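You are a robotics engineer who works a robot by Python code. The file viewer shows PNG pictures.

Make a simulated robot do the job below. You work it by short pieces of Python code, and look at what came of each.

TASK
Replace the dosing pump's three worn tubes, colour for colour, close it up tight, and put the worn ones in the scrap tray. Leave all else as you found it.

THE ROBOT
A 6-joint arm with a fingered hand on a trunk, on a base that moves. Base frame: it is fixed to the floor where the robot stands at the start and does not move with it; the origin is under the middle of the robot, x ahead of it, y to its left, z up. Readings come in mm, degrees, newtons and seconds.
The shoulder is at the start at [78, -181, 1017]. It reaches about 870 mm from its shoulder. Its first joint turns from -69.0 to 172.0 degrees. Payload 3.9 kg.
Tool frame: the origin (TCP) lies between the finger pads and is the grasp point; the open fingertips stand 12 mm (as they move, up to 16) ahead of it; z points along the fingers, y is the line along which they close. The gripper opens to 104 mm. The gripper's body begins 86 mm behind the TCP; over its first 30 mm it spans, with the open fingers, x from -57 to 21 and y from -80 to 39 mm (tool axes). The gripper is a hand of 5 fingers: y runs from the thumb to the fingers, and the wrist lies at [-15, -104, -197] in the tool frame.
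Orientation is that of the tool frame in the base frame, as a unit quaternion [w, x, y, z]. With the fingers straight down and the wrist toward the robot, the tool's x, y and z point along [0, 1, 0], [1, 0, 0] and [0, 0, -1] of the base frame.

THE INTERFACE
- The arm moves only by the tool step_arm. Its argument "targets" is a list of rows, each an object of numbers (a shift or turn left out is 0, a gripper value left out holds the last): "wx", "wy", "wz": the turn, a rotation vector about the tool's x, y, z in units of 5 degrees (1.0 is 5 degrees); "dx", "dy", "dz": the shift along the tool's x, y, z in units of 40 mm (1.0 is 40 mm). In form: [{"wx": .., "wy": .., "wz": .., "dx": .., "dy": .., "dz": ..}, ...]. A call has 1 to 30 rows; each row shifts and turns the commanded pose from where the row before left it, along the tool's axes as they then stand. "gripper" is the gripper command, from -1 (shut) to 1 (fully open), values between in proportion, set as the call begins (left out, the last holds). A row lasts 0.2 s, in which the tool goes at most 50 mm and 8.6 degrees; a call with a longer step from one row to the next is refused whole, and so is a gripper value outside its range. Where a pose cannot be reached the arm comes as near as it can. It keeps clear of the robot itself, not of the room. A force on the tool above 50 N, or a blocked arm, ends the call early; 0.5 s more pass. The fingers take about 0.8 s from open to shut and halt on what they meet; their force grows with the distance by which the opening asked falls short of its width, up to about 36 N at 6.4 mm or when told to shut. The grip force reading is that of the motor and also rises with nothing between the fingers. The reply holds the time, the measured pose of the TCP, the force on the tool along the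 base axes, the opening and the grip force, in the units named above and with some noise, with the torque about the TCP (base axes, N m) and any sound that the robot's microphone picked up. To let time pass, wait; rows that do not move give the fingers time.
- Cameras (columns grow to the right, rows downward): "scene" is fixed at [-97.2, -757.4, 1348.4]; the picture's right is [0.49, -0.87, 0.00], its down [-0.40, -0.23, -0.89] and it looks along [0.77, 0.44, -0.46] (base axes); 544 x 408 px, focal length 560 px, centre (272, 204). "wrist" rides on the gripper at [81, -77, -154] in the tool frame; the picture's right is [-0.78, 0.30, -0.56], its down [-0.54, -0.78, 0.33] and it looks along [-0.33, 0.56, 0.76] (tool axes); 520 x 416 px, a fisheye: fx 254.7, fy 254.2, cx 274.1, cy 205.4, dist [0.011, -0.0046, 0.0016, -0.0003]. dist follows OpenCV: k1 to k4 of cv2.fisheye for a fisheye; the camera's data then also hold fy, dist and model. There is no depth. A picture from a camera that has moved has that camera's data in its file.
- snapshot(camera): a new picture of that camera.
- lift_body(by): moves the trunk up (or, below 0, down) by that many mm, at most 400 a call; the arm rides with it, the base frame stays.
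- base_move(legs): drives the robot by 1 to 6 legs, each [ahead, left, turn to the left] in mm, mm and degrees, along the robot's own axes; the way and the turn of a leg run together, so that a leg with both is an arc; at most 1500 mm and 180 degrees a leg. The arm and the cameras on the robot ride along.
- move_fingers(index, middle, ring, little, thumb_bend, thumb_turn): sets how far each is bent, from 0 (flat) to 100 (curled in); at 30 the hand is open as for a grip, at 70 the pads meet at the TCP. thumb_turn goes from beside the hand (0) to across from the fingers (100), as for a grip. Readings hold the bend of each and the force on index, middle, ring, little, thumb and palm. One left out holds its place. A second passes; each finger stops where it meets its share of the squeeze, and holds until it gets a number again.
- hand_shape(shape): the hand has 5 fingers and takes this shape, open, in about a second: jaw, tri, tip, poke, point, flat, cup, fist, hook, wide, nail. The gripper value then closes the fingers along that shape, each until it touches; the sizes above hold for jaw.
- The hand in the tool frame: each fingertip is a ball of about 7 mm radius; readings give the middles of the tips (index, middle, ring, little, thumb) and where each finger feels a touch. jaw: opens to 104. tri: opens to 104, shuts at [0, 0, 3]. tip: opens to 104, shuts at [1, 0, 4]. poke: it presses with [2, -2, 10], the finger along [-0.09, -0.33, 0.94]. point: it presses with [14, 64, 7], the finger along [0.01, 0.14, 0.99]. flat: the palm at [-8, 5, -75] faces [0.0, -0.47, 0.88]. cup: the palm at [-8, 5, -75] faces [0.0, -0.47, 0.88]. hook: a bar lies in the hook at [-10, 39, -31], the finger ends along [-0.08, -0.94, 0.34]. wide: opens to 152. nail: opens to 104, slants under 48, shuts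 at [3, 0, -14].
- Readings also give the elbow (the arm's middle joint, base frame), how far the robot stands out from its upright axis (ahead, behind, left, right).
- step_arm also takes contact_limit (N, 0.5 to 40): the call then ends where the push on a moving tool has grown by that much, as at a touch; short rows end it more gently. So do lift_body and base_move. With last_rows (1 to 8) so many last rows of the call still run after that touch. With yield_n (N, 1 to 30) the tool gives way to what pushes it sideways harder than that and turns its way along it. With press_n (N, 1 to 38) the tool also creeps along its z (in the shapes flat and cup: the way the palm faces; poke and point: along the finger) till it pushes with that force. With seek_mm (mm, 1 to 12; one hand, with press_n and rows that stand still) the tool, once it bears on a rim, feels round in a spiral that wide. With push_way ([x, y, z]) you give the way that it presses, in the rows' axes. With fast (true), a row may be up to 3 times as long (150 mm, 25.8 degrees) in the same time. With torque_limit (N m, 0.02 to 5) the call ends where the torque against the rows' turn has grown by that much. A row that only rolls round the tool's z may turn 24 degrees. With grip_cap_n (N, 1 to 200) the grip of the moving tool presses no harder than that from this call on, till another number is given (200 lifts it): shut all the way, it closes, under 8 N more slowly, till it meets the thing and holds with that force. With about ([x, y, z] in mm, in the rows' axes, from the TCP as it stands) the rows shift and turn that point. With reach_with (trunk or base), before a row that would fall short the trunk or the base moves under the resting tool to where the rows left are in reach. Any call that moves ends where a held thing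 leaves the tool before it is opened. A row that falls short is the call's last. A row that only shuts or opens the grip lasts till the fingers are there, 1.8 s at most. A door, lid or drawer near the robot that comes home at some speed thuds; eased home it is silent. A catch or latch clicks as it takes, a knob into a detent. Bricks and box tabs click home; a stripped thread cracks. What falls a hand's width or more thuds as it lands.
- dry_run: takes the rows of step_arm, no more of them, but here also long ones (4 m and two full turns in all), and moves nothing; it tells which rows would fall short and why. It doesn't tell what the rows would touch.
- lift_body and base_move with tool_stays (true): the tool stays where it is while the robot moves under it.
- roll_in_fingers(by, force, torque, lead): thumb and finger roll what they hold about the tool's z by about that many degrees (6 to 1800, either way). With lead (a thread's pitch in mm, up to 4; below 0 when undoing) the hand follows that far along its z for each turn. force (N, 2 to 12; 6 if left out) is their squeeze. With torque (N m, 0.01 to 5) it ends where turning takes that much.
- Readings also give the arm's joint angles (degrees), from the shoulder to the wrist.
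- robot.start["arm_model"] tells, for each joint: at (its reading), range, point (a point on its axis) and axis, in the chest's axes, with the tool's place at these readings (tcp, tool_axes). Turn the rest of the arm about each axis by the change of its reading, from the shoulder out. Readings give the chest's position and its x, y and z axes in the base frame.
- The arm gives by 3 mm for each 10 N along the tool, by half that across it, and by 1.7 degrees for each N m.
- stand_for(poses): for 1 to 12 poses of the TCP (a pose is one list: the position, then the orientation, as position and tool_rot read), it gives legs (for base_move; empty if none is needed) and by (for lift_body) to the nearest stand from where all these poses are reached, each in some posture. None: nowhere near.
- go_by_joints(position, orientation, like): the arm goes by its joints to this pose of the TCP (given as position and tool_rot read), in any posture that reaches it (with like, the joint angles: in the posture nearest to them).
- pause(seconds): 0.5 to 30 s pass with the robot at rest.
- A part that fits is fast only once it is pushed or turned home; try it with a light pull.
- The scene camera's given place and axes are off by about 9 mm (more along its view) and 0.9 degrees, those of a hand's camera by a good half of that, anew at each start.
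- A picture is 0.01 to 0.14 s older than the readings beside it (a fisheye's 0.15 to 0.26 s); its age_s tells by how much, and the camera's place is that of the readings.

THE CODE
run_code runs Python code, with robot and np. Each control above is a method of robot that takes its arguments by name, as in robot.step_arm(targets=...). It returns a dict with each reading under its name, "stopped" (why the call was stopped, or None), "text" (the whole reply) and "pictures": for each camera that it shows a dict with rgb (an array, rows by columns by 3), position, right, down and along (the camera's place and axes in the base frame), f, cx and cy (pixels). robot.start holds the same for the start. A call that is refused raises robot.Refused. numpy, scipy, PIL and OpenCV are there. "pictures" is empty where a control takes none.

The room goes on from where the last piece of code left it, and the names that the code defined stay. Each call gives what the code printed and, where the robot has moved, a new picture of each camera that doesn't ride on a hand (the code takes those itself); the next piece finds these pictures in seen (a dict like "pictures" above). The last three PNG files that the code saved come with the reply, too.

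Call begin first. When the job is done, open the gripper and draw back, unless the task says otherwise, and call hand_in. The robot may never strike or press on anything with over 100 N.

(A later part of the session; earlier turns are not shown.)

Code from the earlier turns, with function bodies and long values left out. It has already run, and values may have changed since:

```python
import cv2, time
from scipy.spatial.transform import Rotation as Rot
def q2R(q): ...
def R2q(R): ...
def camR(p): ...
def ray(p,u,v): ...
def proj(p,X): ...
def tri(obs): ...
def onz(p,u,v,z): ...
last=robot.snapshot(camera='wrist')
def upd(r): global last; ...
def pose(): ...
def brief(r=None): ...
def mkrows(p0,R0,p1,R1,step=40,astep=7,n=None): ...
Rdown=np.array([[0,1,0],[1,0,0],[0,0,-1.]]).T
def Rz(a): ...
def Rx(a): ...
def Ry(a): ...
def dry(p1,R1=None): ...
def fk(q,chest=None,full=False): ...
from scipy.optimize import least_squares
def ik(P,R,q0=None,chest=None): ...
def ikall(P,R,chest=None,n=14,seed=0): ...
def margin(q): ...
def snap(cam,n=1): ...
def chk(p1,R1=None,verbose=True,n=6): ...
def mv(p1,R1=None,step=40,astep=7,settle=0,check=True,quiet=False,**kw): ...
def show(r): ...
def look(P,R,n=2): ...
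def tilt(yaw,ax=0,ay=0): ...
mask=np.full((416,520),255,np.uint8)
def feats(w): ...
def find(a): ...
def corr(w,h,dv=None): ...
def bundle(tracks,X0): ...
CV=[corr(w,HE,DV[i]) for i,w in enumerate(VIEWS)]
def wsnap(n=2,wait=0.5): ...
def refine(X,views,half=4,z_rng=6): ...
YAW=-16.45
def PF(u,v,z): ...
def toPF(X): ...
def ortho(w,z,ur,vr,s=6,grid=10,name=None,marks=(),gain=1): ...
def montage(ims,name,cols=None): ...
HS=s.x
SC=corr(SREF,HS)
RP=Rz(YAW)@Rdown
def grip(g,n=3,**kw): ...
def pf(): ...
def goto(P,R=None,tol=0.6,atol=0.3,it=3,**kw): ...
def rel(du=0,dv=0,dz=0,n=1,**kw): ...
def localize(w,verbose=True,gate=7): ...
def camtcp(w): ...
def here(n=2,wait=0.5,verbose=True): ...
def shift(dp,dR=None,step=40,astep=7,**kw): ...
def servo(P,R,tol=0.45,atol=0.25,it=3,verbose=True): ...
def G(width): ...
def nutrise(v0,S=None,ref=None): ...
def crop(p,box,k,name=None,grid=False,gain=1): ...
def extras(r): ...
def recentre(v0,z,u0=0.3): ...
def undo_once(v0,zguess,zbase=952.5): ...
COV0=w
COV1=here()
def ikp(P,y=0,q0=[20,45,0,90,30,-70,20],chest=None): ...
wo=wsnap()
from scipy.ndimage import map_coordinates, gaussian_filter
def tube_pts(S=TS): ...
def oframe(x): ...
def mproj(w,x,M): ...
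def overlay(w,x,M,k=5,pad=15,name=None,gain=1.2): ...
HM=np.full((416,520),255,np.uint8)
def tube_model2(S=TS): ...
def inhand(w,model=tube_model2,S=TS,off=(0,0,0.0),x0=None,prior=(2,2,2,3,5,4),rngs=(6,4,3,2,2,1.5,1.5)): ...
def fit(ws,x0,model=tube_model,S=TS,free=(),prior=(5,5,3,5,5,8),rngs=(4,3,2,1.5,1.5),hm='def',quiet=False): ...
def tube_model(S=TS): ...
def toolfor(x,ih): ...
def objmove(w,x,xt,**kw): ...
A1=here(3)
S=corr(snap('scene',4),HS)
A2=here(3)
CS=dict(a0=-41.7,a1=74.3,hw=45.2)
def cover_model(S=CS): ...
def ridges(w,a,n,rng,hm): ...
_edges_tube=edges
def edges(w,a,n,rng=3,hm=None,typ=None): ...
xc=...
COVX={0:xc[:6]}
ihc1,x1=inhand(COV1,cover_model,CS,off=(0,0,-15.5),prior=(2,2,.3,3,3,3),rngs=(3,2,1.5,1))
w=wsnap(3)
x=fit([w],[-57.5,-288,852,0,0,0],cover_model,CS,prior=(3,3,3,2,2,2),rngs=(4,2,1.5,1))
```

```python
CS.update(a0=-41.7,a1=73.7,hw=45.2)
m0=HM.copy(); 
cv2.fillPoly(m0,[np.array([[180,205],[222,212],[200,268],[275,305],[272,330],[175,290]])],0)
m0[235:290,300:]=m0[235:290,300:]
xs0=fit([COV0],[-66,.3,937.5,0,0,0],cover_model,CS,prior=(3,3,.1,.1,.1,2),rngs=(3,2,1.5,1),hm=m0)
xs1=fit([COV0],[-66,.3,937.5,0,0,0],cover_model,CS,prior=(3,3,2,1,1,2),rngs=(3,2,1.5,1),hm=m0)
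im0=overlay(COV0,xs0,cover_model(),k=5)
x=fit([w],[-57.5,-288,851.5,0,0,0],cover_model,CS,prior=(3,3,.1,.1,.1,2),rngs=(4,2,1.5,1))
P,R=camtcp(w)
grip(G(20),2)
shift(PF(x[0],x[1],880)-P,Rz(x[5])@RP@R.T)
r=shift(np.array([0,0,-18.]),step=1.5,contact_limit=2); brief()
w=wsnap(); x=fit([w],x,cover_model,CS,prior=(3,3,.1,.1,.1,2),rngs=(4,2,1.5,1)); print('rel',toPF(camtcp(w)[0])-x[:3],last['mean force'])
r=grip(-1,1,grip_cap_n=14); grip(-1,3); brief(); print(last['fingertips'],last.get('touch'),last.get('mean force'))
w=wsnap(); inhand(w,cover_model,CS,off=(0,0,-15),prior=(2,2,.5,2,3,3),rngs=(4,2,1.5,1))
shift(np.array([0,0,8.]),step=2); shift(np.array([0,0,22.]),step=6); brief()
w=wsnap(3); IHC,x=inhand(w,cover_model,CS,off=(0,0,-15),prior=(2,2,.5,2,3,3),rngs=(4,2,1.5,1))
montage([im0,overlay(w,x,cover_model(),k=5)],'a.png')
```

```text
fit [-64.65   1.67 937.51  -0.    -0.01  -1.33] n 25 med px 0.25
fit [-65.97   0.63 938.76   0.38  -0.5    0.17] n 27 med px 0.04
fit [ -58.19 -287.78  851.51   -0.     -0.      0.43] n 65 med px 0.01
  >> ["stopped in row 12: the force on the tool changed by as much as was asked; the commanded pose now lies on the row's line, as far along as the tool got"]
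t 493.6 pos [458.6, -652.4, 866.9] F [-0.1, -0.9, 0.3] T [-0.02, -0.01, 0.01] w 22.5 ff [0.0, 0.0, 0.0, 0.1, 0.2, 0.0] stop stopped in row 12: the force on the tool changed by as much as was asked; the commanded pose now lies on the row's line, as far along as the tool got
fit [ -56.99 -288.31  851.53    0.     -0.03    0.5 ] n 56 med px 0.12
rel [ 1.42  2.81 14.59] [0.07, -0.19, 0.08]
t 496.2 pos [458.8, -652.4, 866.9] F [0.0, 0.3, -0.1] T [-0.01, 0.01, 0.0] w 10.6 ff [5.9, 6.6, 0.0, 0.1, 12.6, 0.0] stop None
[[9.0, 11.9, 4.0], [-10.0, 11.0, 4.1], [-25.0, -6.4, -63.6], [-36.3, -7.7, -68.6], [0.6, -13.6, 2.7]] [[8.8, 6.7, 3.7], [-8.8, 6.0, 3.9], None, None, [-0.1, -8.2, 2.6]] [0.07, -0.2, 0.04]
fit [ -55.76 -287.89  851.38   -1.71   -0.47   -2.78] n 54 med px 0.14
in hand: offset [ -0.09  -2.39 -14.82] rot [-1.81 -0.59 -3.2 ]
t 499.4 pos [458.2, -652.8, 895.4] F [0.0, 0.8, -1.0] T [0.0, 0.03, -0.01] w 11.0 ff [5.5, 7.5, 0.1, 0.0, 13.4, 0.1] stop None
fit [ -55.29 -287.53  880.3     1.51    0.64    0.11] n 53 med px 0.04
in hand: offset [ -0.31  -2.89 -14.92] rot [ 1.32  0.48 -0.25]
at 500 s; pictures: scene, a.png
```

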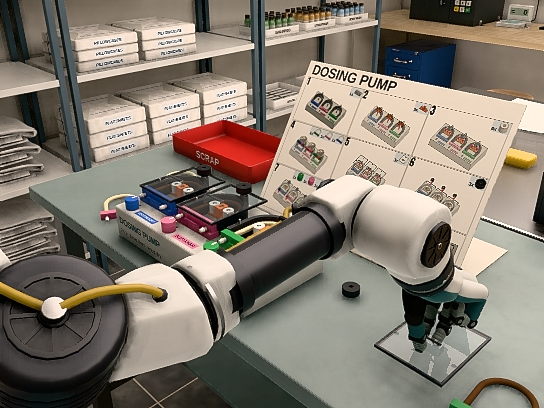

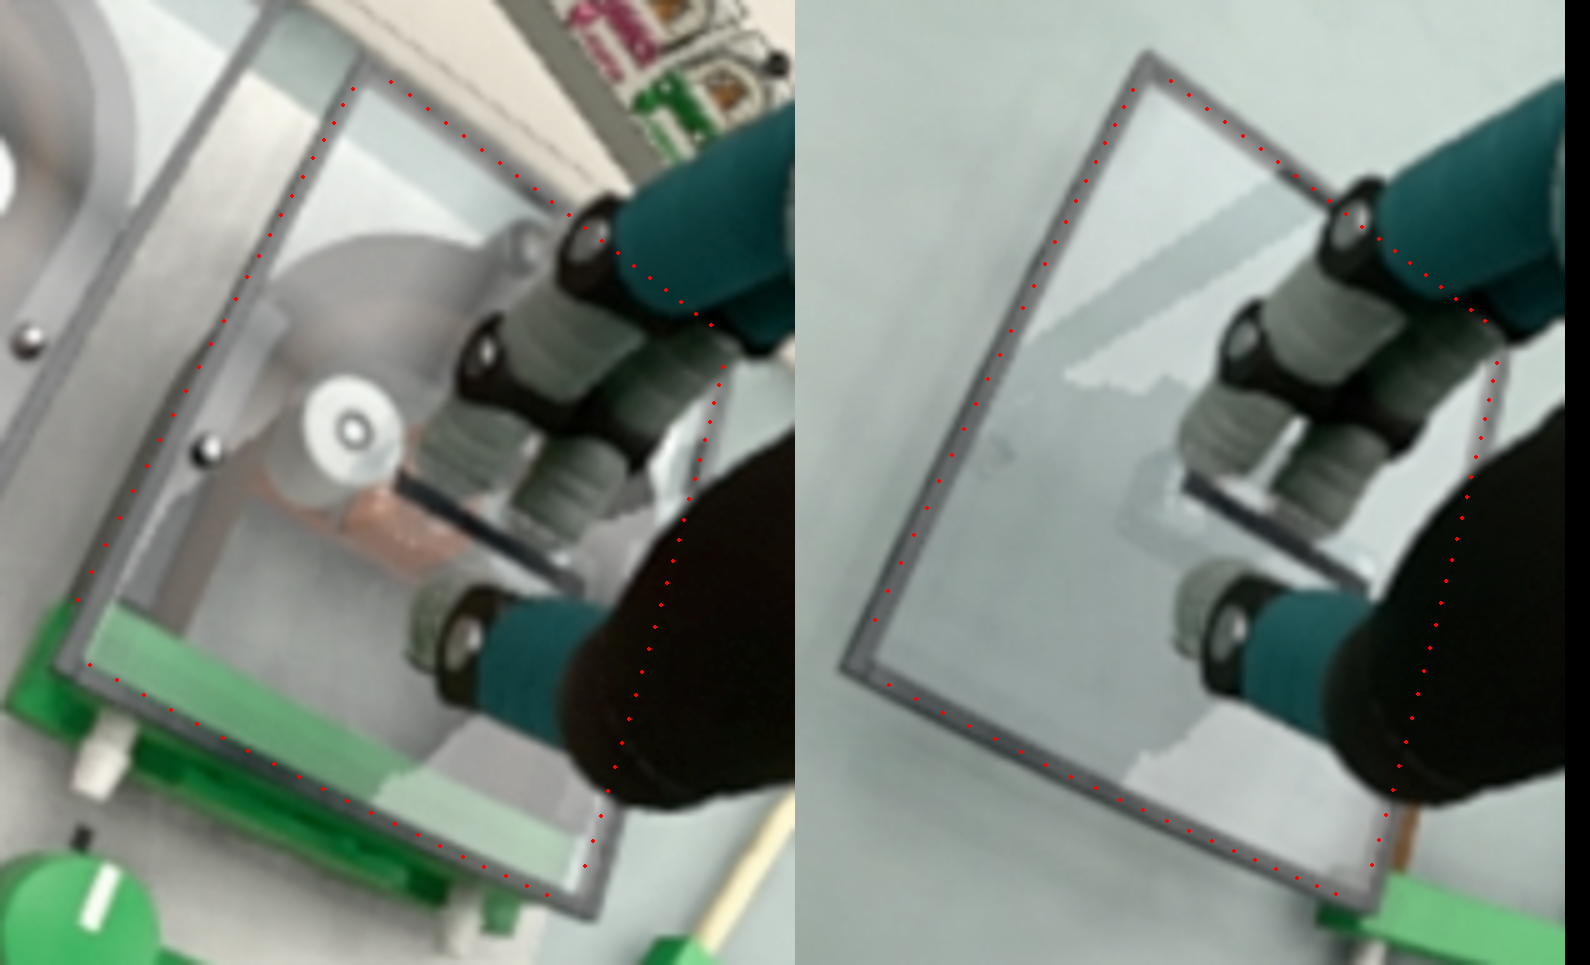

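```python
XSEAT=np.array([-65.97,0.55,938.7,0.3,-0.3,0.1])
IHC,x=inhand(w,cover_model,CS,x0=IHC,prior=(2,2,3,2,3,3),rngs=(2,1.5,1))
mv(PF(-55,-230,935),RP,step=20,quiet=True)
mv(PF(-55,-140,990),RP,step=20,quiet=True)
w=wsnap(3); IHC,x=inhand(w,cover_model,CS,x0=IHC,prior=(2,2,3,2,3,3),rngs=(3,2,1.5,1)); im0=overlay(w,x,cover_model(),k=4)
up=lambda x,h: np.array(x,float)+[0,0,h,0,0,0]
mv(*toolfor(up(XSEAT,35),IHC),step=20,quiet=True)
mv(*toolfor(up(XSEAT,22),IHC),step=10,quiet=True)
w=servo(*toolfor(up(XSEAT,20),IHC))
ih2,x=inhand(w,cover_model,CS,x0=IHC,prior=(1,1,1,1,1,1),rngs=(2,1.5,1))
S=corr(snap('scene',4),HS)
montage([im0,overlay(w,x,cover_model(),k=5)],'a.png'); crop(S,(210,170,330,270),9,'b.png',gain=1.3)
```

```text
fit [ -55.47 -287.37  880.88    1.63    0.96    0.08] n 53 med px 0.02
in hand: offset [ -0.5   -2.73 -14.34] rot [ 1.45  0.8  -0.28]
fit [ -54.56 -141.63  974.4    -0.81    0.95   -3.33] n 48 med px 0.1
in hand: offset [ -0.66  -3.13 -14.72] rot [-0.85  1.07 -3.17]
servo [-65.54   2.52 973.41] [ 1.2  -1.2   3.21]
fit [-65.79  -0.05 959.13  -0.29  -0.7    1.77] n 48 med px 0.15
in hand: offset [ -0.71  -2.83 -14.22] rot [-1.48  0.53 -1.44]
at 509 s; pictures: scene, a.png, b.png
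```

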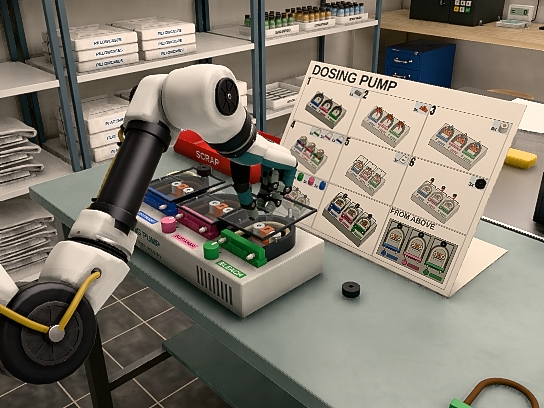

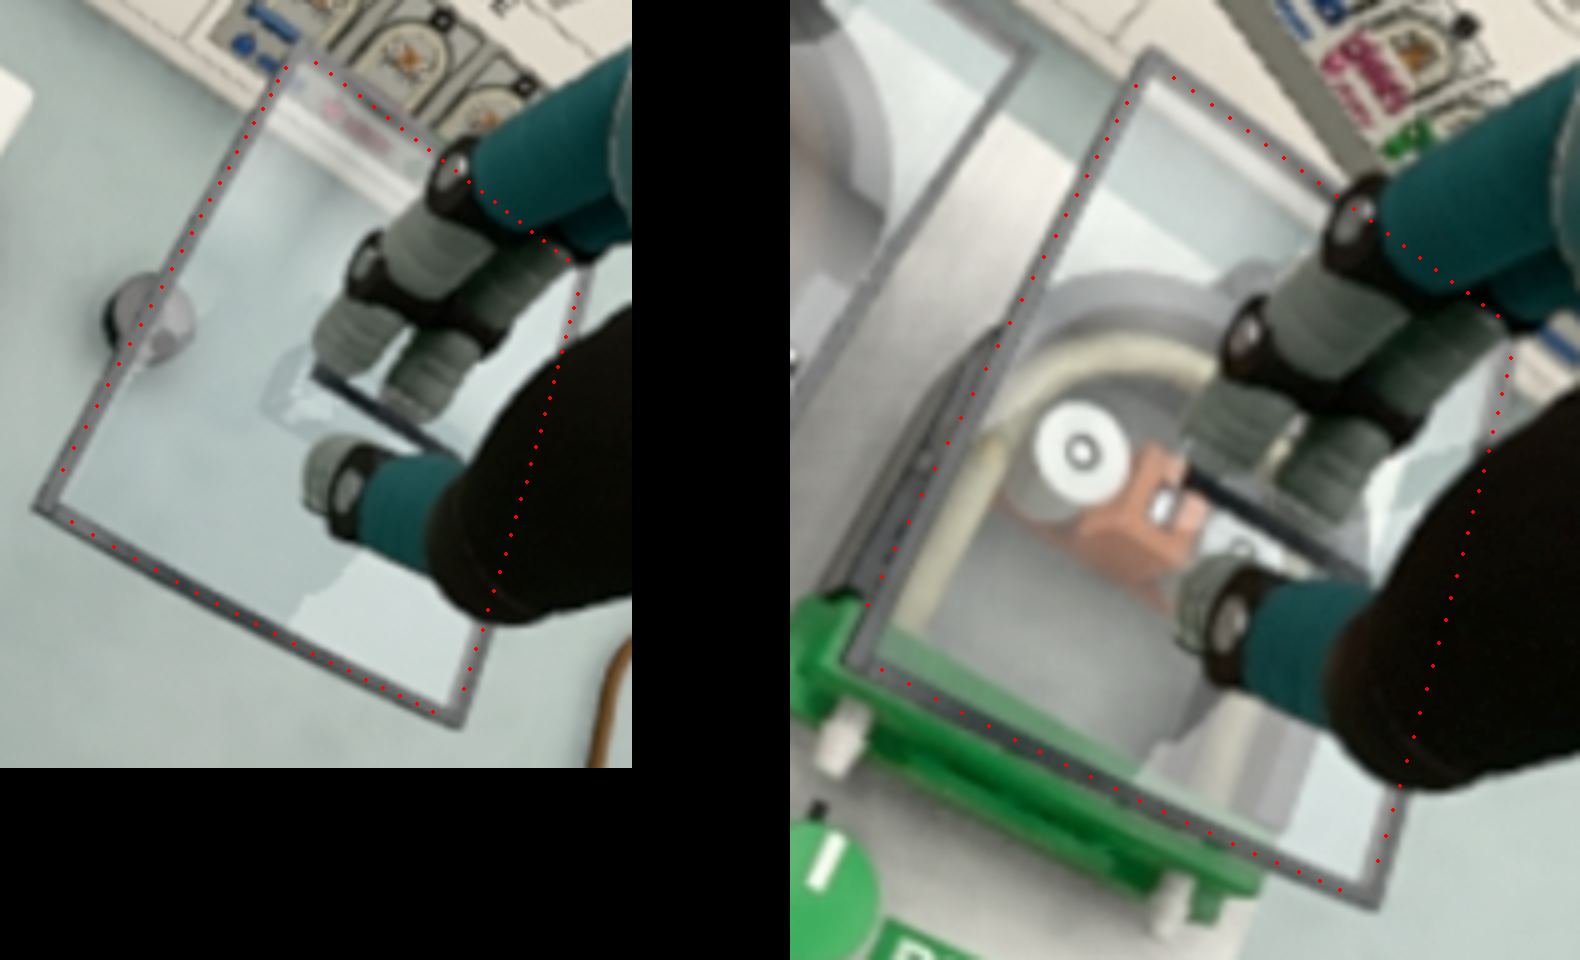

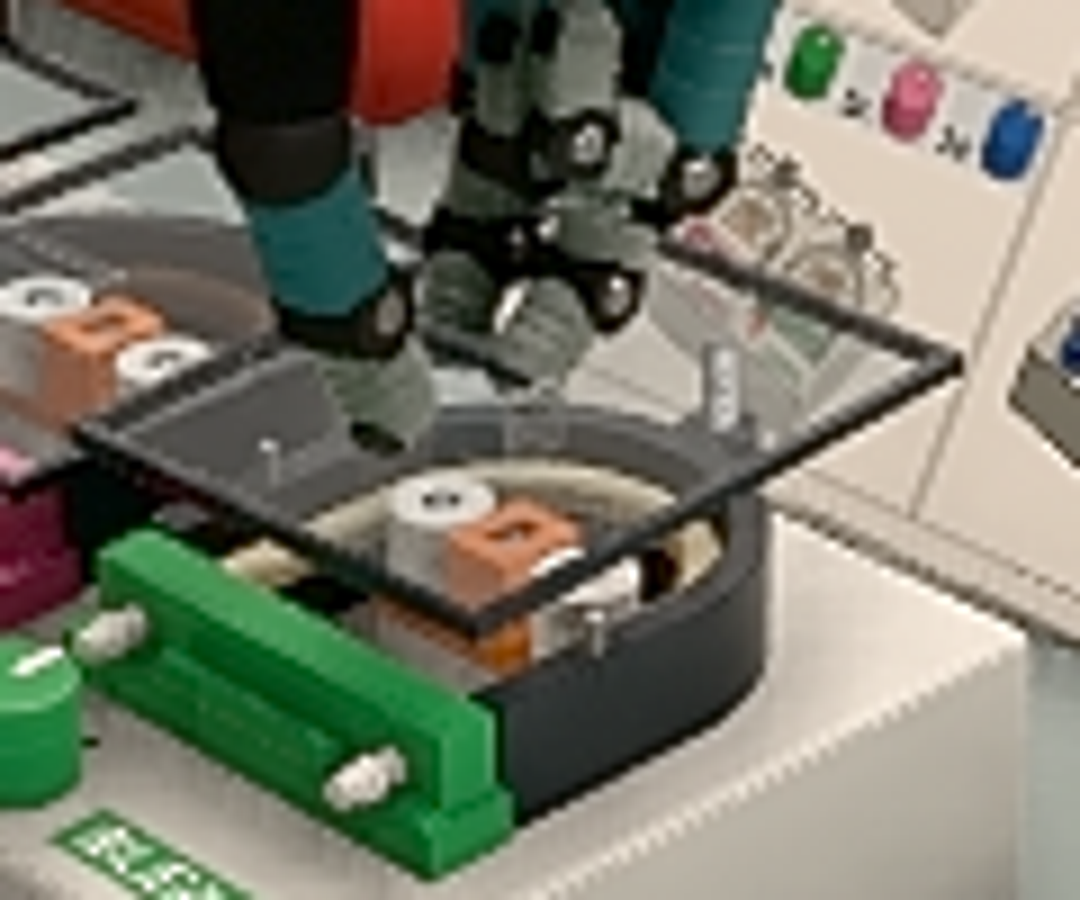

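```python
IHC=ih2
def cfit(w,ih,quiet=True,prior=(1.5,1.5,1,1.5,1.5,3)):
    P,R=camtcp(w);o=P+R@ih[0];Ro=R@ih[1]
    x=fit([w],np.r_[toPF(o),np.degrees(Rot.from_matrix(Rz(YAW).T@Ro).as_rotvec())],cover_model,CS,prior=prior,rngs=(4,3,2,1.5,1),quiet=quiet)
    o,Ro=oframe(x);F=R@Rdown.T
    return (R.T@(o-P),R.T@Ro),x,np.r_[F.T@(o-P),np.degrees(Rot.from_matrix(F.T@Ro).as_rotvec())]
for i in range(8):
    if i>=4: rel(0,0,1 if i%2 else -1)
    w=here(1,0.7,False); ih,x,h=cfit(w,IHC); print(x,h,last['fingertips'][0],last['fingertips'][1],last['finger forces'])
```

```text
[-65.91   1.03 959.47  -2.6   -0.88   0.63] [ -0.73  -1.72 -13.83  -3.81   0.39  -2.55] [8.4, 11.1, 4.0] [-8.9, 10.1, 2.9] [4.7, 7.6, 0.0, 0.0, 12.5, 0.1]
[-65.93   1.06 959.6   -2.45  -0.8    0.7 ] [ -0.75  -1.73 -13.71  -3.67   0.47  -2.48] [8.4, 11.1, 4.0] [-8.9, 10.1, 2.9] [4.8, 7.6, 0.0, 0.1, 12.4, 0.1]
[-65.77   0.05 959.04  -0.73  -0.9    1.79] [ -0.65  -2.76 -14.26  -1.93   0.33  -1.4 ] [8.4, 11.1, 4.0] [-8.9, 10.1, 2.9] [4.7, 7.6, 0.1, 0.1, 12.4, 0.2]
[-65.9    1.05 959.53  -2.6   -0.81   0.62] [ -0.73  -1.74 -13.8   -3.81   0.45  -2.55] [8.4, 11.1, 4.0] [-8.9, 10.1, 2.9] [4.8, 7.7, 0.1, 0.0, 12.4, 0.1]
[-66.15   1.49 958.22  -2.31  -0.93   0.84] [ -0.72  -1.92 -13.89  -3.52   0.32  -2.33] [8.4, 11.1, 4.0] [-8.9, 10.1, 2.9] [4.9, 7.6, 0.1, 0.0, 12.4, 0.0]
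[-65.56   1.38 959.23  -2.41  -0.86   0.77] [ -0.7   -1.86 -13.87  -3.62   0.41  -2.41] [8.4, 11.1, 4.0] [-8.9, 10.1, 2.9] [4.7, 7.6, 0.0, 0.0, 12.3, 0.1]
[-65.86   0.31 957.59  -0.6   -0.93   2.5 ] [ -0.82  -2.08 -14.32  -1.79   0.29  -0.7 ] [10.2, 10.6, 3.7] [-7.8, 10.2, 2.9] [4.5, 7.9, 0.0, 0.0, 12.4, 0.1]
[-66.19   1.96 959.01  -2.22  -0.82   1.52] [ -0.88  -1.03 -13.82  -3.42   0.45  -1.66] [10.2, 10.6, 3.7] [-7.8, 10.2, 2.9] [4.6, 7.9, 0.0, 0.0, 12.5, 0.0]
at 517 s; pictures: scene
```

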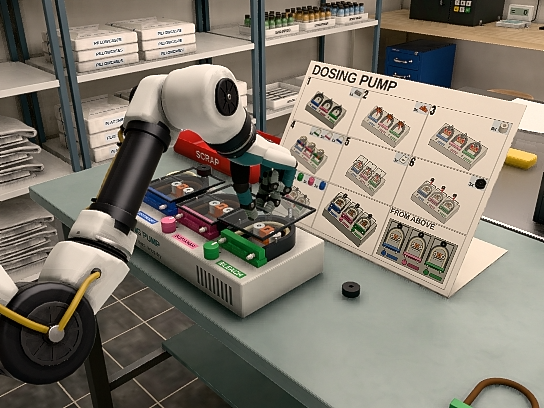

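```python
CS.update(sh=14.3,sa=0.0)
def cover_model(S=CS):
    M=[]
    for f in np.linspace(.06,.94,24):
        for s in (1,-1): M.append(([S['a0']+f*(S['a1']-S['a0']),s*S['hw'],0],[1,0,0]))
    for f in np.linspace(-.88,.88,20):
        M.append(([S['a0'],f*S['hw'],0],[0,1,0])); M.append(([S['a1'],f*S['hw'],0],[0,1,0]))
    for b in np.linspace(-14,14,10): M.append(([S['sa'],b,S['sh']],[0,1,0]))
    return np.array([m[0] for m in M],float),np.array([m[1] for m in M],float),np.zeros(len(M))
HMC=HM.copy(); cv2.fillPoly(HMC,[np.array([[253,236],[262,233],[296,252],[296,262],[280,257]])],255)
xx=fit([COV0],xs1,cover_model,CS,free=('sa',),prior=(.01,)*6,rngs=(2,1.5,1),hm=HMC); CS['sa']=float(xx[6])
def darkmask(w,x):
    # hide frame points that lie over the dark housing, as seen from this camera
    m=HMC.copy(); v0=round(x[1]/110)*110
    for z in (910,922,935):
        pts=[PF(-95,v0+s*44.5,z) for s in (-1,1)]+[PF(-51+44*np.cos(t),v0+44.5*np.sin(t),z) for t in np.radians(np.arange(90,-91,-15))]
        cv2.fillPoly(m,[proj(w,np.array(pts)).round().astype(np.int32)],0)
    cv2.fillPoly(m,[np.array([[253,236],[262,233],[296,252],[296,262],[280,257]])],255)
    m=cv2.erode(m,np.ones((3,3)))
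    return m
def cfit(w,ih,quiet=True,prior=(1.5,1.5,1,2.5,2.5,3),extra=[]):
    P,R=camtcp(w);o=P+R@ih[0];Ro=R@ih[1];x0=np.r_[toPF(o),np.degrees(Rot.from_matrix(Rz(YAW).T@Ro).as_rotvec())]
    x=fit([w]+extra,x0,cover_model,CS,prior=prior,rngs=(4,3,2,1.5,1),quiet=quiet,hm=darkmask(w,x0))
    o,Ro=oframe(x);F=R@Rdown.T
    return (R.T@(o-P),R.T@Ro),x,np.r_[F.T@(o-P),np.degrees(Rot.from_matrix(F.T@Ro).as_rotvec())]
w=here(3); ih,x,h=cfit(w,IHC,False); print(h)
S=corr(snap('scene',5),HS)
montage([overlay(w,x,cover_model(),k=5),overlay(S,x,cover_model(),k=8),overlay(COV0,xs1,cover_model(),k=5),overlay(SC,XSEAT,cover_model(),k=8)],'a.png',2)
```

```text
fit [-65.97   0.63 938.76   0.38  -0.5    0.17   0.49] n 39 med px 0.08
seen [-65.65   2.72 972.81] [ 1.19 -1.19  3.21] read [-65.67   2.4  972.9 ] meanF [-0.04, -0.37, -0.39]
fit [-66.11   0.57 958.4    0.57  -0.82   3.02] n 37 med px 0.12
[ -0.89  -2.41 -14.35  -0.61   0.38  -0.19]
at 517 s; pictures: scene, a.png
```

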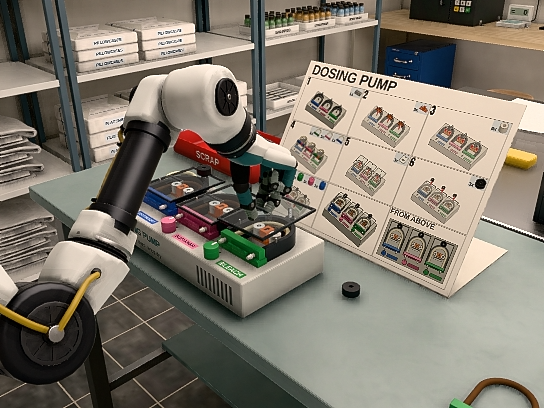

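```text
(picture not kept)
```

```python
IHC=ih
def align_cover(xt,n=3,tol=0.4):
    global IHC
    for i in range(n):
        w=here(2,verbose=False); IHC,x,h=cfit(w,IHC); print('cover',x,'inhand',h,'F',last['mean force'])
        e=x-xt
        if (np.abs(e[:2]).max()<tol and abs(e[5])<.3 and np.abs(e[3:5]).max()<.7 and abs(e[2])<1) or i==n-1: break
        objmove(w,x,xt)
    return w,x
objmove(w,x,up(XSEAT,19))
w,x=align_cover(up(XSEAT,18.5))
r=shift(np.array([0,0,-10.]),step=1,contact_limit=1.5); brief()
w=here(2); IHC,x,h=cfit(w,IHC,False); print(h)
S=corr(snap('scene',5),HS)
montage([overlay(w,x,cover_model(),k=5),crop(S,(210,170,330,270),8,gain=1.3)],'a.png',2)
```

```text
cover [-66.21   0.32 958.39   0.38  -0.28   0.06] inhand [ -0.85  -2.43 -14.34  -0.55   0.42  -0.16] F [0.25, -0.56, -0.44]
cover [-65.1    1.6  957.37   2.18  -1.45  -3.04] inhand [ -0.95  -2.13 -14.24   1.24  -0.81  -3.27] F [-0.01, 0.03, -0.51]
cover [-66.47   0.68 957.42   0.4   -0.22  -0.15] inhand [ -0.87  -1.98 -14.05   1.19  -0.7   -3.43] F [0.13, -0.11, -0.86]
t 522.8 pos [528.8, -373.9, 961.6] F [1.0, 0.4, -1.0] T [0.0, -0.03, 0.02] w 9.2 ff [3.5, 8.9, 0.1, 0.0, 12.1, 0.1] stop None
seen [-66.14   2.17 961.54] [-0.79  0.44  3.26] read [-67.72   1.59 961.6 ] meanF [0.3, -0.23, -0.36]
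fit [-67.74  -0.99 947.37  -0.55  -0.69   1.78] n 28 med px 0.12
[ -1.66  -2.87 -14.22   0.21  -1.13  -1.49]
at 523 s; pictures: scene, a.png
```

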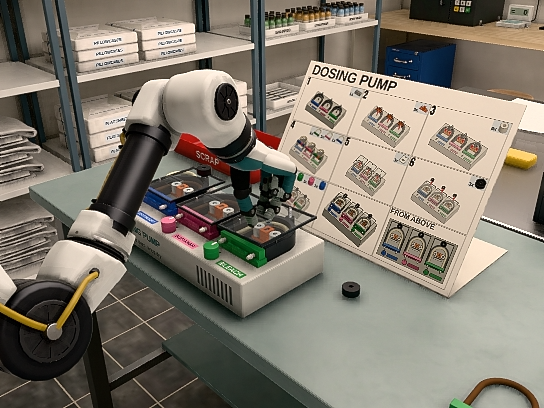

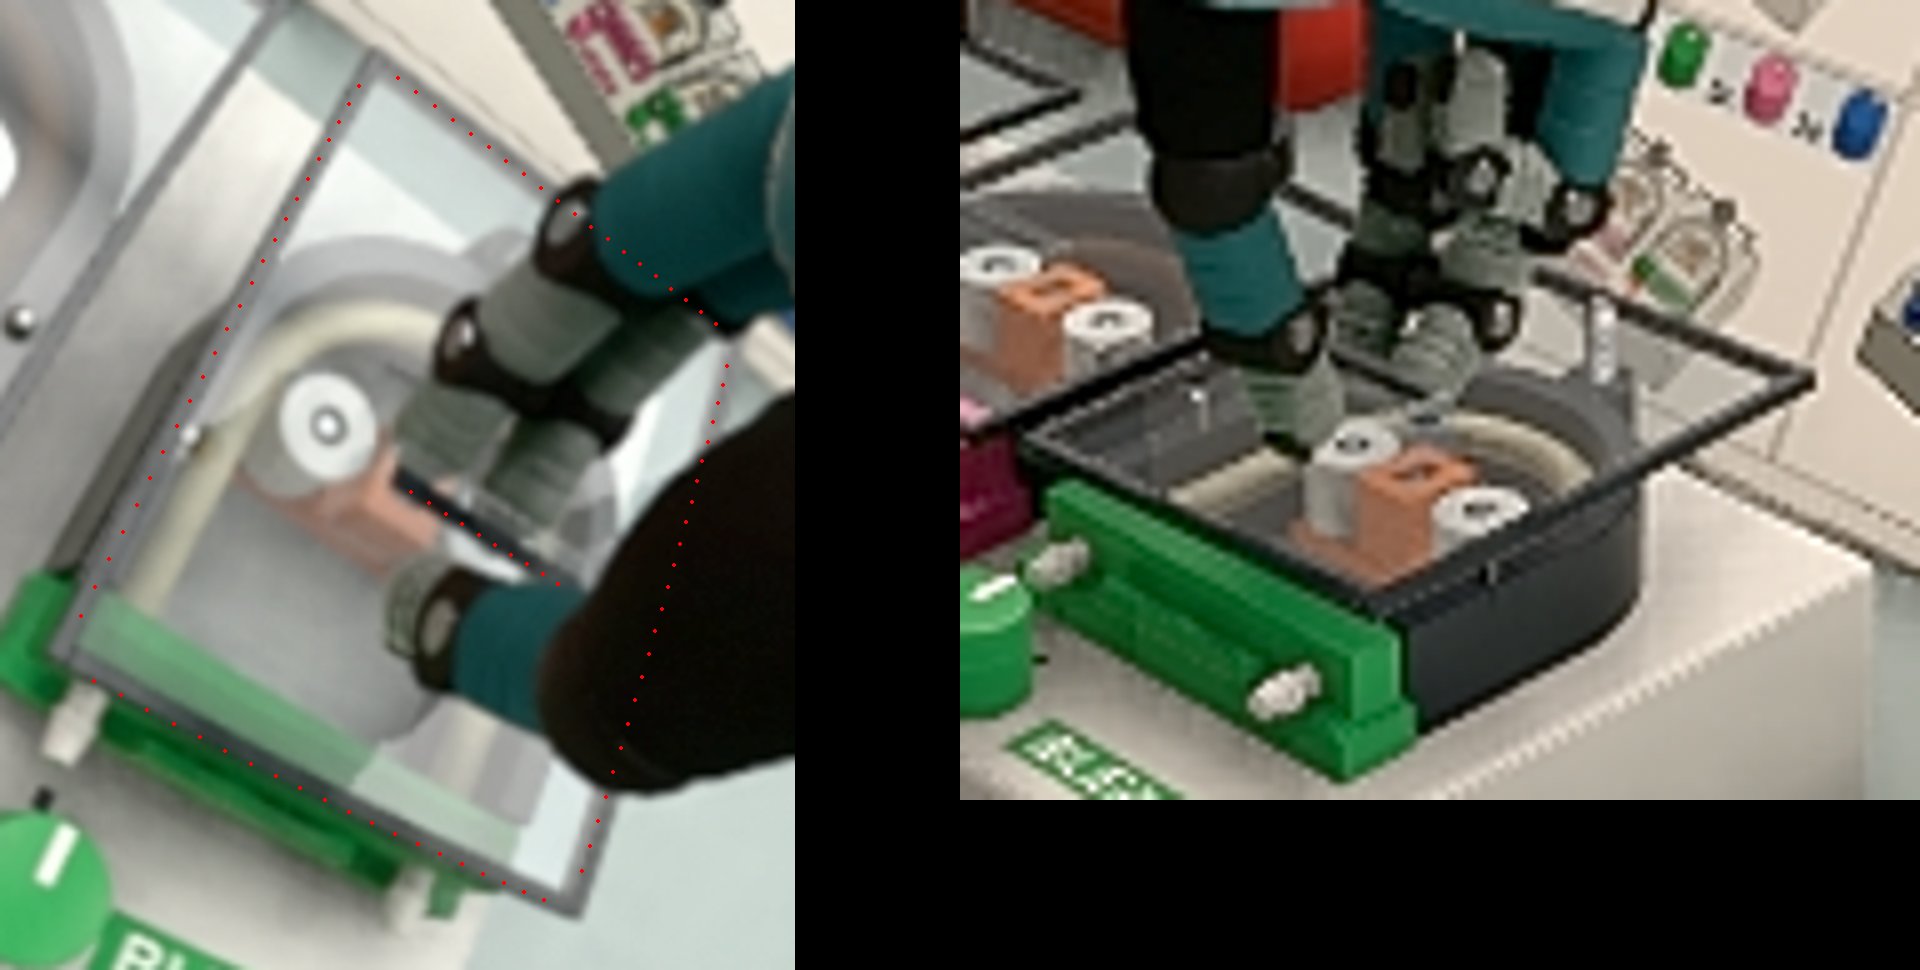

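```python
# local scene calibration from the seated covers and the table tube in the reference picture
def scal(h):
    out=[]
    Sx=corr(SC,h)
    for x,M,(e,n,ok) in SOBS: out.append((((mproj(Sx,x,M)[0]-e)*n).sum(1))[ok]/.3)
    return np.r_[np.concatenate(out),h/np.array([3,3,3,.3,.3,.3])]
h=np.zeros(6)
for rng in (2,1.5,1):
    SOBS=[]
    for v0 in (0,110,220):
        xx=XSEAT+[0.1*v0/110,v0,0.6*v0/110,0,0,0];M=cover_model();a,n=mproj(corr(SC,h),xx,M);e,ok=ridges(SC,a,n,rng,None);SOBS.append((xx,M,(e,n,ok)))
    s=least_squares(scal,h,loss='cauchy');h=s.x;print(h,np.median(np.abs(s.fun[:-6]))*.3,[o[2][2].sum() for o in SOBS])
HS2=h
def scene(n=4): return corr(corr(snap('scene',n),HS),HS2)
SC2=corr(SC,HS2)
def score(w,x,hm):
    a,n=mproj(w,x,cover_model());e,ok=ridges(w,a,n,1.5,hm);d=np.abs(((e-a)*n).sum(1));return float((ok*np.exp(-(d/.5)**2)).sum())
def cfit(w,ih,S=None,prior=(1.5,1.5,.6,2.5,2.5,3),quiet=True):
    P,R=camtcp(w);o=P+R@ih[0];Ro=R@ih[1];x0=np.r_[toPF(o),np.degrees(Rot.from_matrix(Rz(YAW).T@Ro).as_rotvec())]
    hm=darkmask(w,x0);ws=[w]+([S] if S else []);best=None
    for dy in (0,-2,2,-4,4):
        x=fit(ws,x0+[0,0,0,0,0,dy],cover_model,CS,prior=prior,rngs=(3,2,1.5,1),quiet=True,hm=hm)
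        sc=sum(score(v,x,HMC) for v in ws)
        if not quiet: print('   ',x,round(sc,1))
        if best is None or sc>best[0]: best=(sc,x)
    x=best[1];o,Ro=oframe(x);F=R@Rdown.T
    return (R.T@(o-P),R.T@Ro),x,np.r_[F.T@(o-P),np.degrees(Rot.from_matrix(F.T@Ro).as_rotvec())]
w=here(2);S=scene()
ih,x,h=cfit(w,IHC,None,quiet=False);print(x,h)
IHC,x,h=cfit(w,IHC,S,quiet=False);print(x,h)
montage([overlay(w,x,cover_model(),k=5),overlay(S,x,cover_model(),k=8)],'a.png',2)
```

```text
[12.21  0.26  4.01  0.14 -0.84  0.16] 0.2800220722853115 [np.int64(89), np.int64(85), np.int64(75)]
[ 7.66 -7.82 -3.8  -0.37 -0.55  0.43] 0.20275847015824908 [np.int64(90), np.int64(82), np.int64(87)]
[  7.02 -10.36  -5.3   -0.53  -0.5    0.49] 0.1898196658449326 [np.int64(81), np.int64(80), np.int64(84)]
seen [-66.16   2.05 961.49] [-0.79  0.43  3.26] read [-67.69   1.49 961.6 ] meanF [0.76, 0.27, -0.92]
    [-68.29  -1.97 947.05   1.16  -1.54   3.6 ] 23.7
    [-67.19  -0.8  947.35  -1.08  -0.18   1.22] 34.0
    [-68.31  -2.05 947.06   1.4   -1.52   3.79] 25.1
    [-67.2   -0.73 947.39  -1.12  -0.16   1.16] 35.7
    [-68.41  -2.15 947.01   1.9   -1.6    4.13] 24.7
[-67.2   -0.73 947.39  -1.12  -0.16   1.16] [ -1.09  -2.52 -14.14  -0.33  -0.56  -2.1 ]
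    [-67.05  -0.74 947.4   -1.98  -0.42   1.09] 97.2
    [-67.04  -0.8  947.39  -2.    -0.41   1.09] 96.5
    [-68.29  -1.97 948.43   0.18  -0.58   3.33] 71.4
    [-67.03  -0.79 947.39  -2.02  -0.39   1.08] 96.5
    [-68.5   -2.07 948.61   0.64  -0.57   3.64] 73.2
[-67.05  -0.74 947.4   -1.98  -0.42   1.09] [ -0.93  -2.55 -14.13  -1.21  -0.8   -2.18]
at 524 s; pictures: scene, a.png
```

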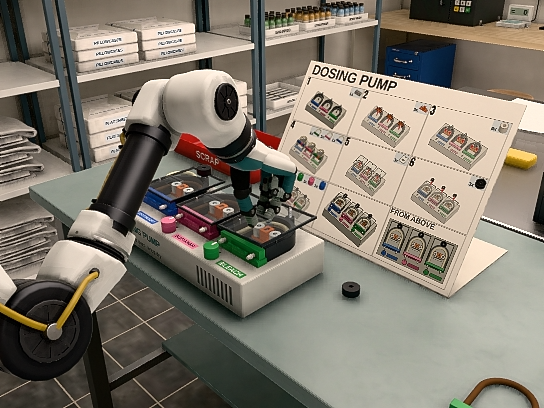

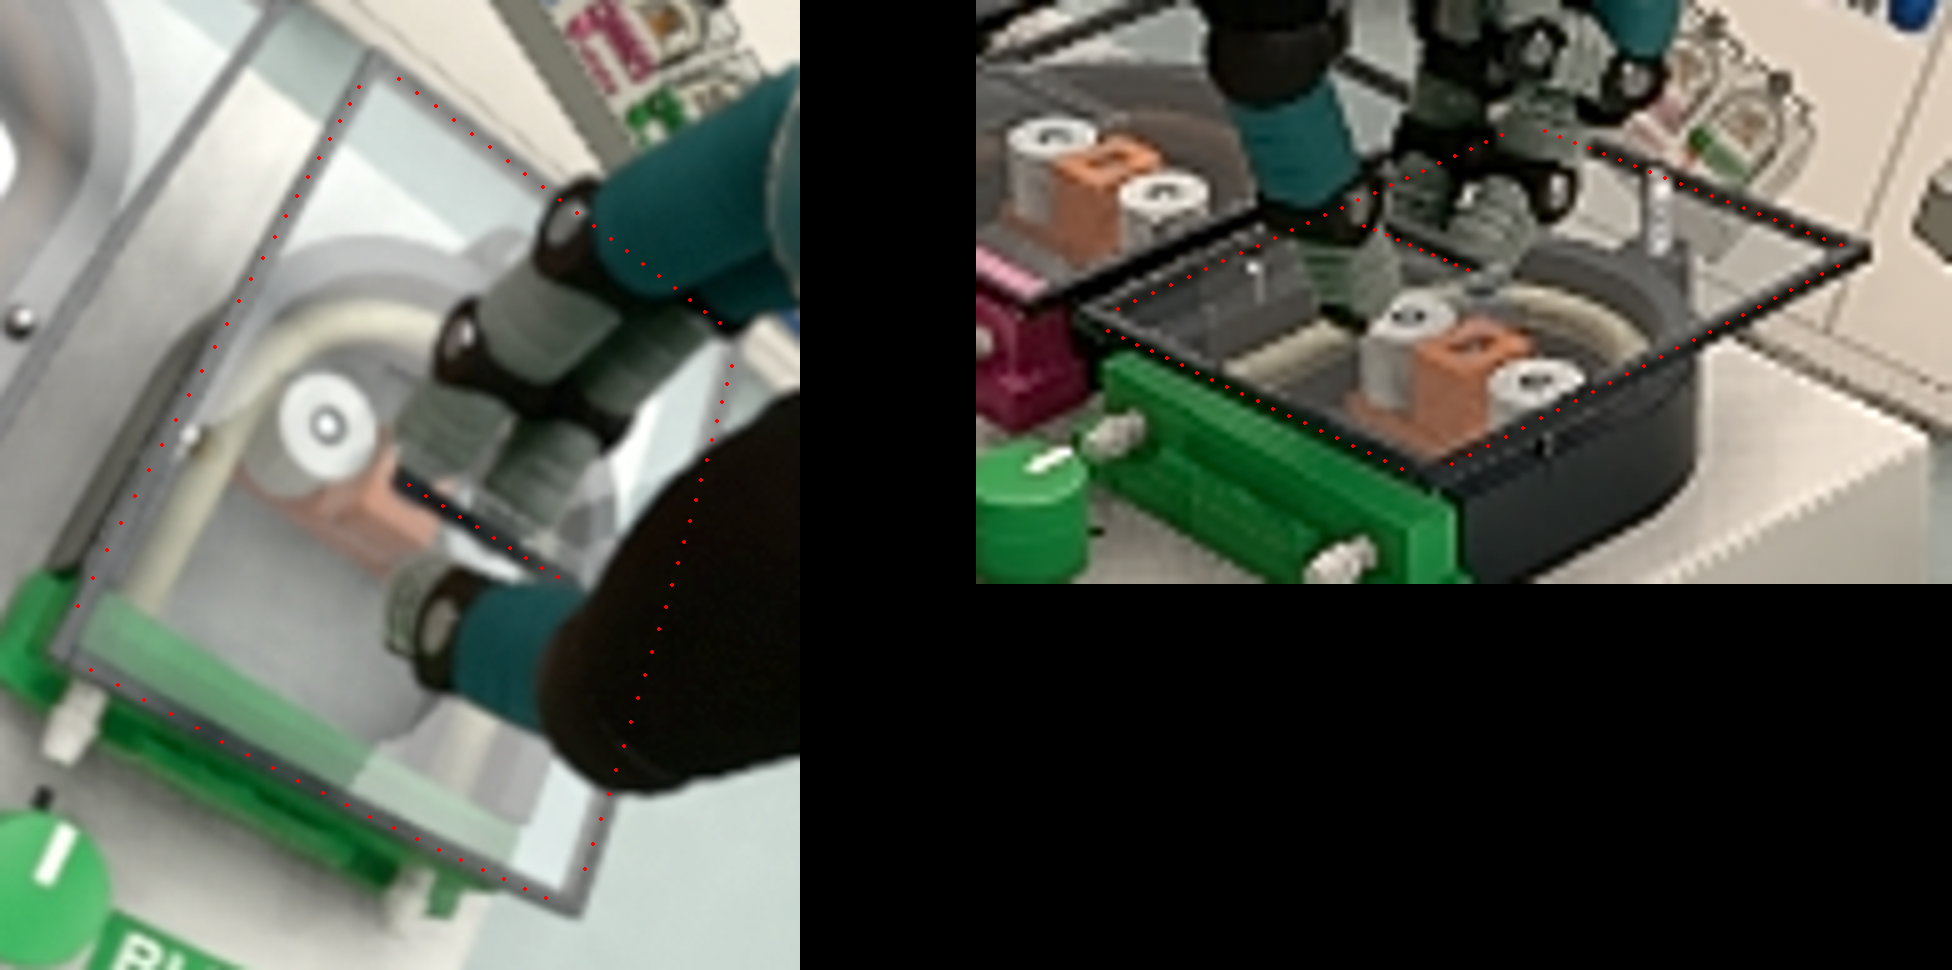

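```python
def align_cover(xt,n=3,tol=0.45,useS=True):
    global IHC
    for i in range(n):
        w=here(2,verbose=False); S=scene(3) if useS else None
        IHC,x,h=cfit(w,IHC,S); print('cover',x,'inhand',h,'F',last['mean force'],last['finger forces'])
        e=x-xt
        if (np.abs(e[:2]).max()<tol and abs(e[5])<.4 and np.abs(e[3:5]).max()<1 and abs(e[2])<1) or i==n-1: break
        objmove(w,x,xt)
    return w,x
x[3]=-1.5
objmove(w,x,up(XSEAT,7.5))
w,x=align_cover(up(XSEAT,7.5))
r=shift(np.array([0,0,-11.]),step=1,contact_limit=2.5); brief()
w=here(2);S=scene(); IHC,x,h=cfit(w,IHC,S); print(x,h)
montage([overlay(w,x,cover_model(),k=5),crop(S,(210,170,330,270),8,gain=1.3)],'a.png',2)
```

```text
cover [-66.07   0.56 946.27  -0.69   0.02  -0.36] inhand [ -1.06  -2.52 -14.22  -1.35  -0.49  -2.62] F [-0.14, -0.09, -0.56] [3.7, 8.6, 0.0, 0.0, 12.2, 0.1]
cover [-66.57   1.05 946.64   0.48  -0.2    0.18] inhand [ -1.15  -2.56 -14.14  -1.31  -0.45  -2.59] F [0.1, -0.02, -0.13] [3.6, 8.5, 0.0, 0.1, 12.1, 0.0]
cover [-65.61   0.25 946.57   0.98  -0.29   0.79] inhand [ -1.24  -2.89 -14.07  -0.81  -0.54  -1.98] F [-0.01, 0.0, -0.54] [3.7, 8.5, 0.0, 0.0, 12.3, 0.0]
  >> ["stopped in row 4: the force on the tool changed by as much as was asked; the commanded pose now lies on the row's line, as far along as the tool got"]
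t 528.6 pos [531.9, -373.7, 957.9] F [-0.8, 0.9, -0.9] T [0.02, 0.02, -0.07] w 7.9 ff [4.5, 6.5, 0.0, 0.1, 11.3, 0.0] stop stopped in row 4: the force on the tool changed by as much as was asked; the commanded pose now lies on the row's line, as far along as the tool got
seen [-63.84   2.47 958.24] [1.8  0.26 2.73] read [-64.9    2.63 958.  ] meanF [-0.27, 0.57, -0.71]
[-65.32   0.43 943.8    0.9    1.43  -0.63] [ -1.51  -2.42 -14.37  -0.87   1.14  -3.38]
at 529 s; pictures: scene, a.png
```

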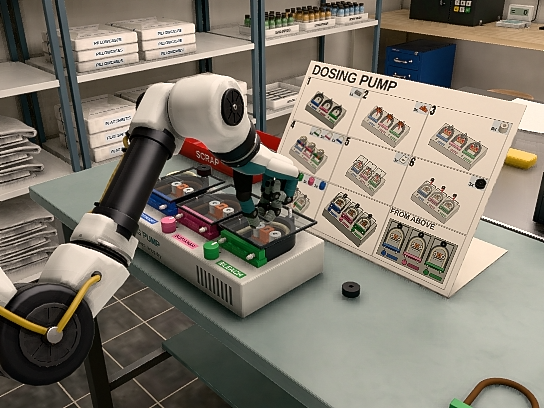

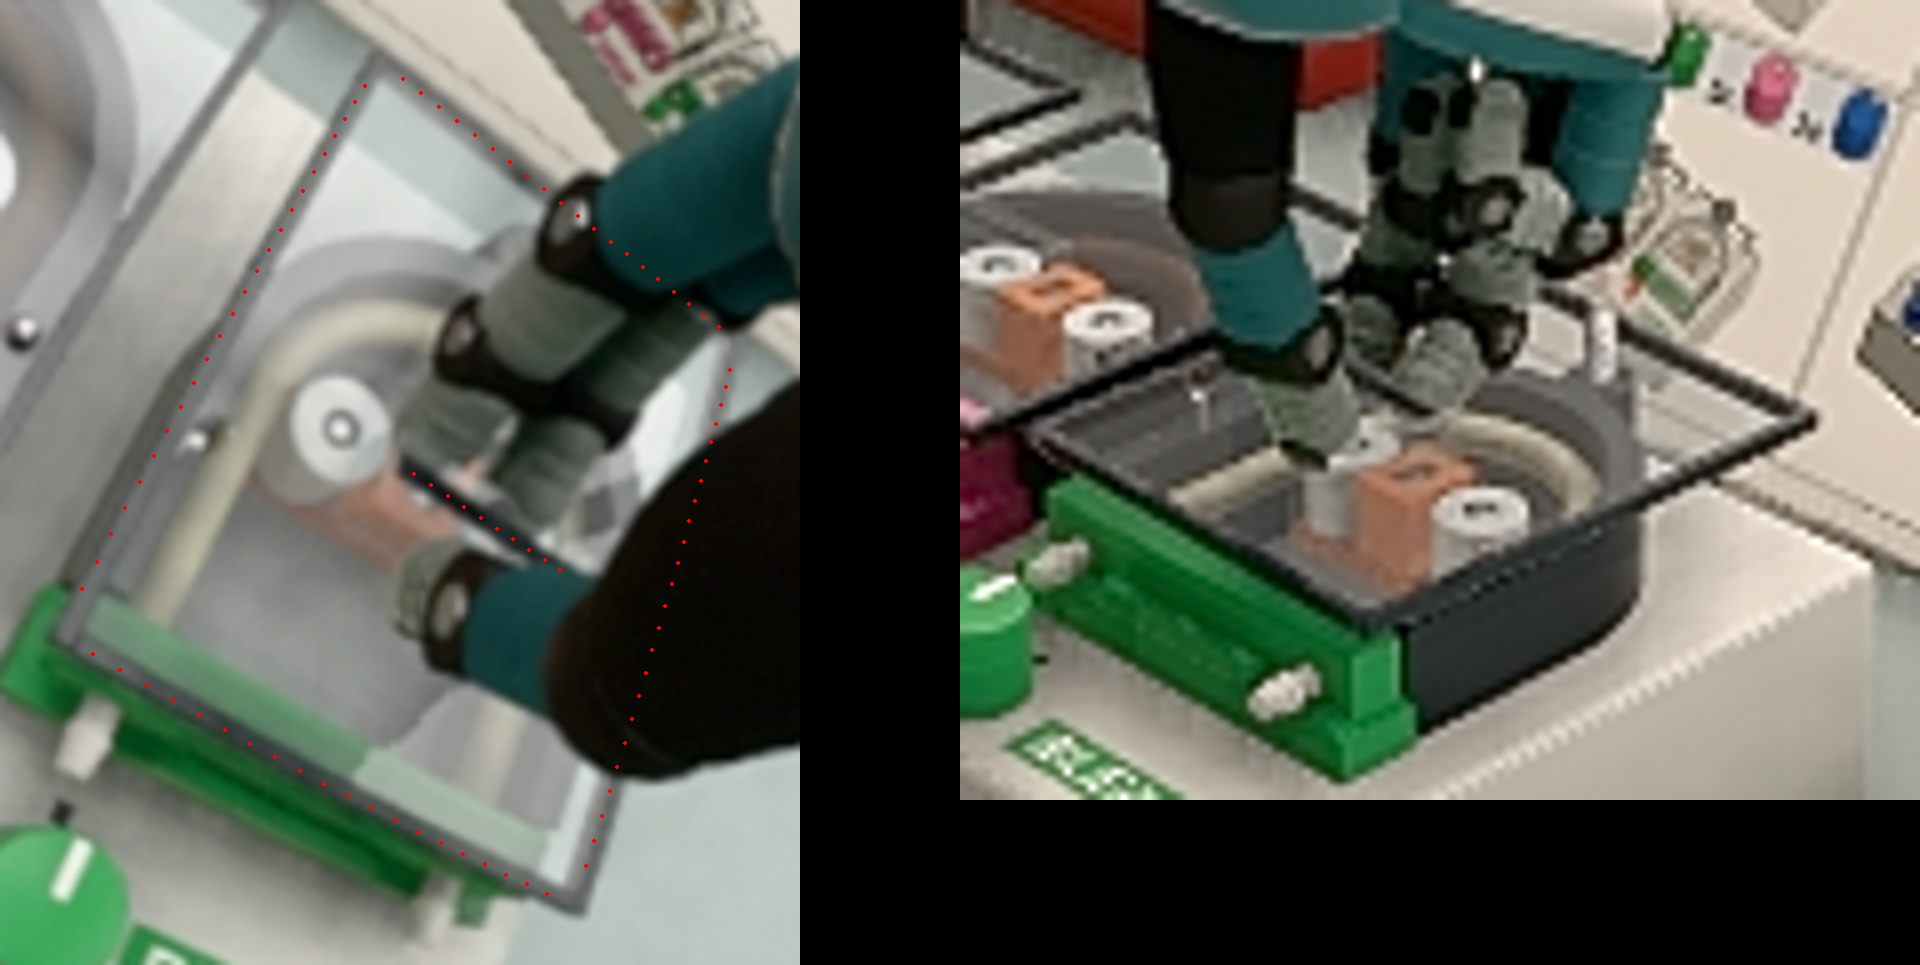

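```python
objmove(w,x,[XSEAT[0]-0.1,XSEAT[1],944.3,0.3,0.5,0.1])
w=here(2);S=scene(3); IHC,x,h=cfit(w,IHC,S); print(x,h)
r=shift(np.array([0,0,-8.]),step=.7,contact_limit=3); brief()
w=here(2);S=scene(); IHC,x,h=cfit(w,IHC,S); print(x,h)
montage([overlay(w,x,cover_model(),k=5),crop(S,(210,170,330,270),8,gain=1.3)],'a.png',2)
```

```text
seen [-64.88   2.35 958.98] [ 0.94 -0.67  3.47] read [-65.5    1.83 958.8 ] meanF [0.66, 1.89, -0.9]
[-66.28   0.34 944.76   1.67   0.5    0.57] [ -1.69  -2.14 -14.17   0.75   1.13  -2.92]
  >> ["stopped in row 12: the force on the tool changed by as much as was asked; the commanded pose now lies on the row's line, as far along as the tool got"]
t 533.0 pos [530.1, -373.3, 952.8] F [0.0, 0.0, 0.7] T [0.02, -0.01, 0.0] w 7.8 ff [4.5, 6.3, 0.0, 0.0, 11.6, 0.0] stop stopped in row 12: the force on the tool changed by as much as was asked; the commanded pose now lies on the row's line, as far along as the tool got
seen [-64.73   3.67 952.99] [ 0.86 -0.71  3.45] read [-66.64   2.53 952.8 ] meanF [-0.35, 0.22, 0.35]
[-65.69   1.26 938.76  -0.65  -0.09  -0.01] [ -1.29  -2.55 -14.18  -1.52   0.64  -3.46]
at 534 s; pictures: scene, a.png
```

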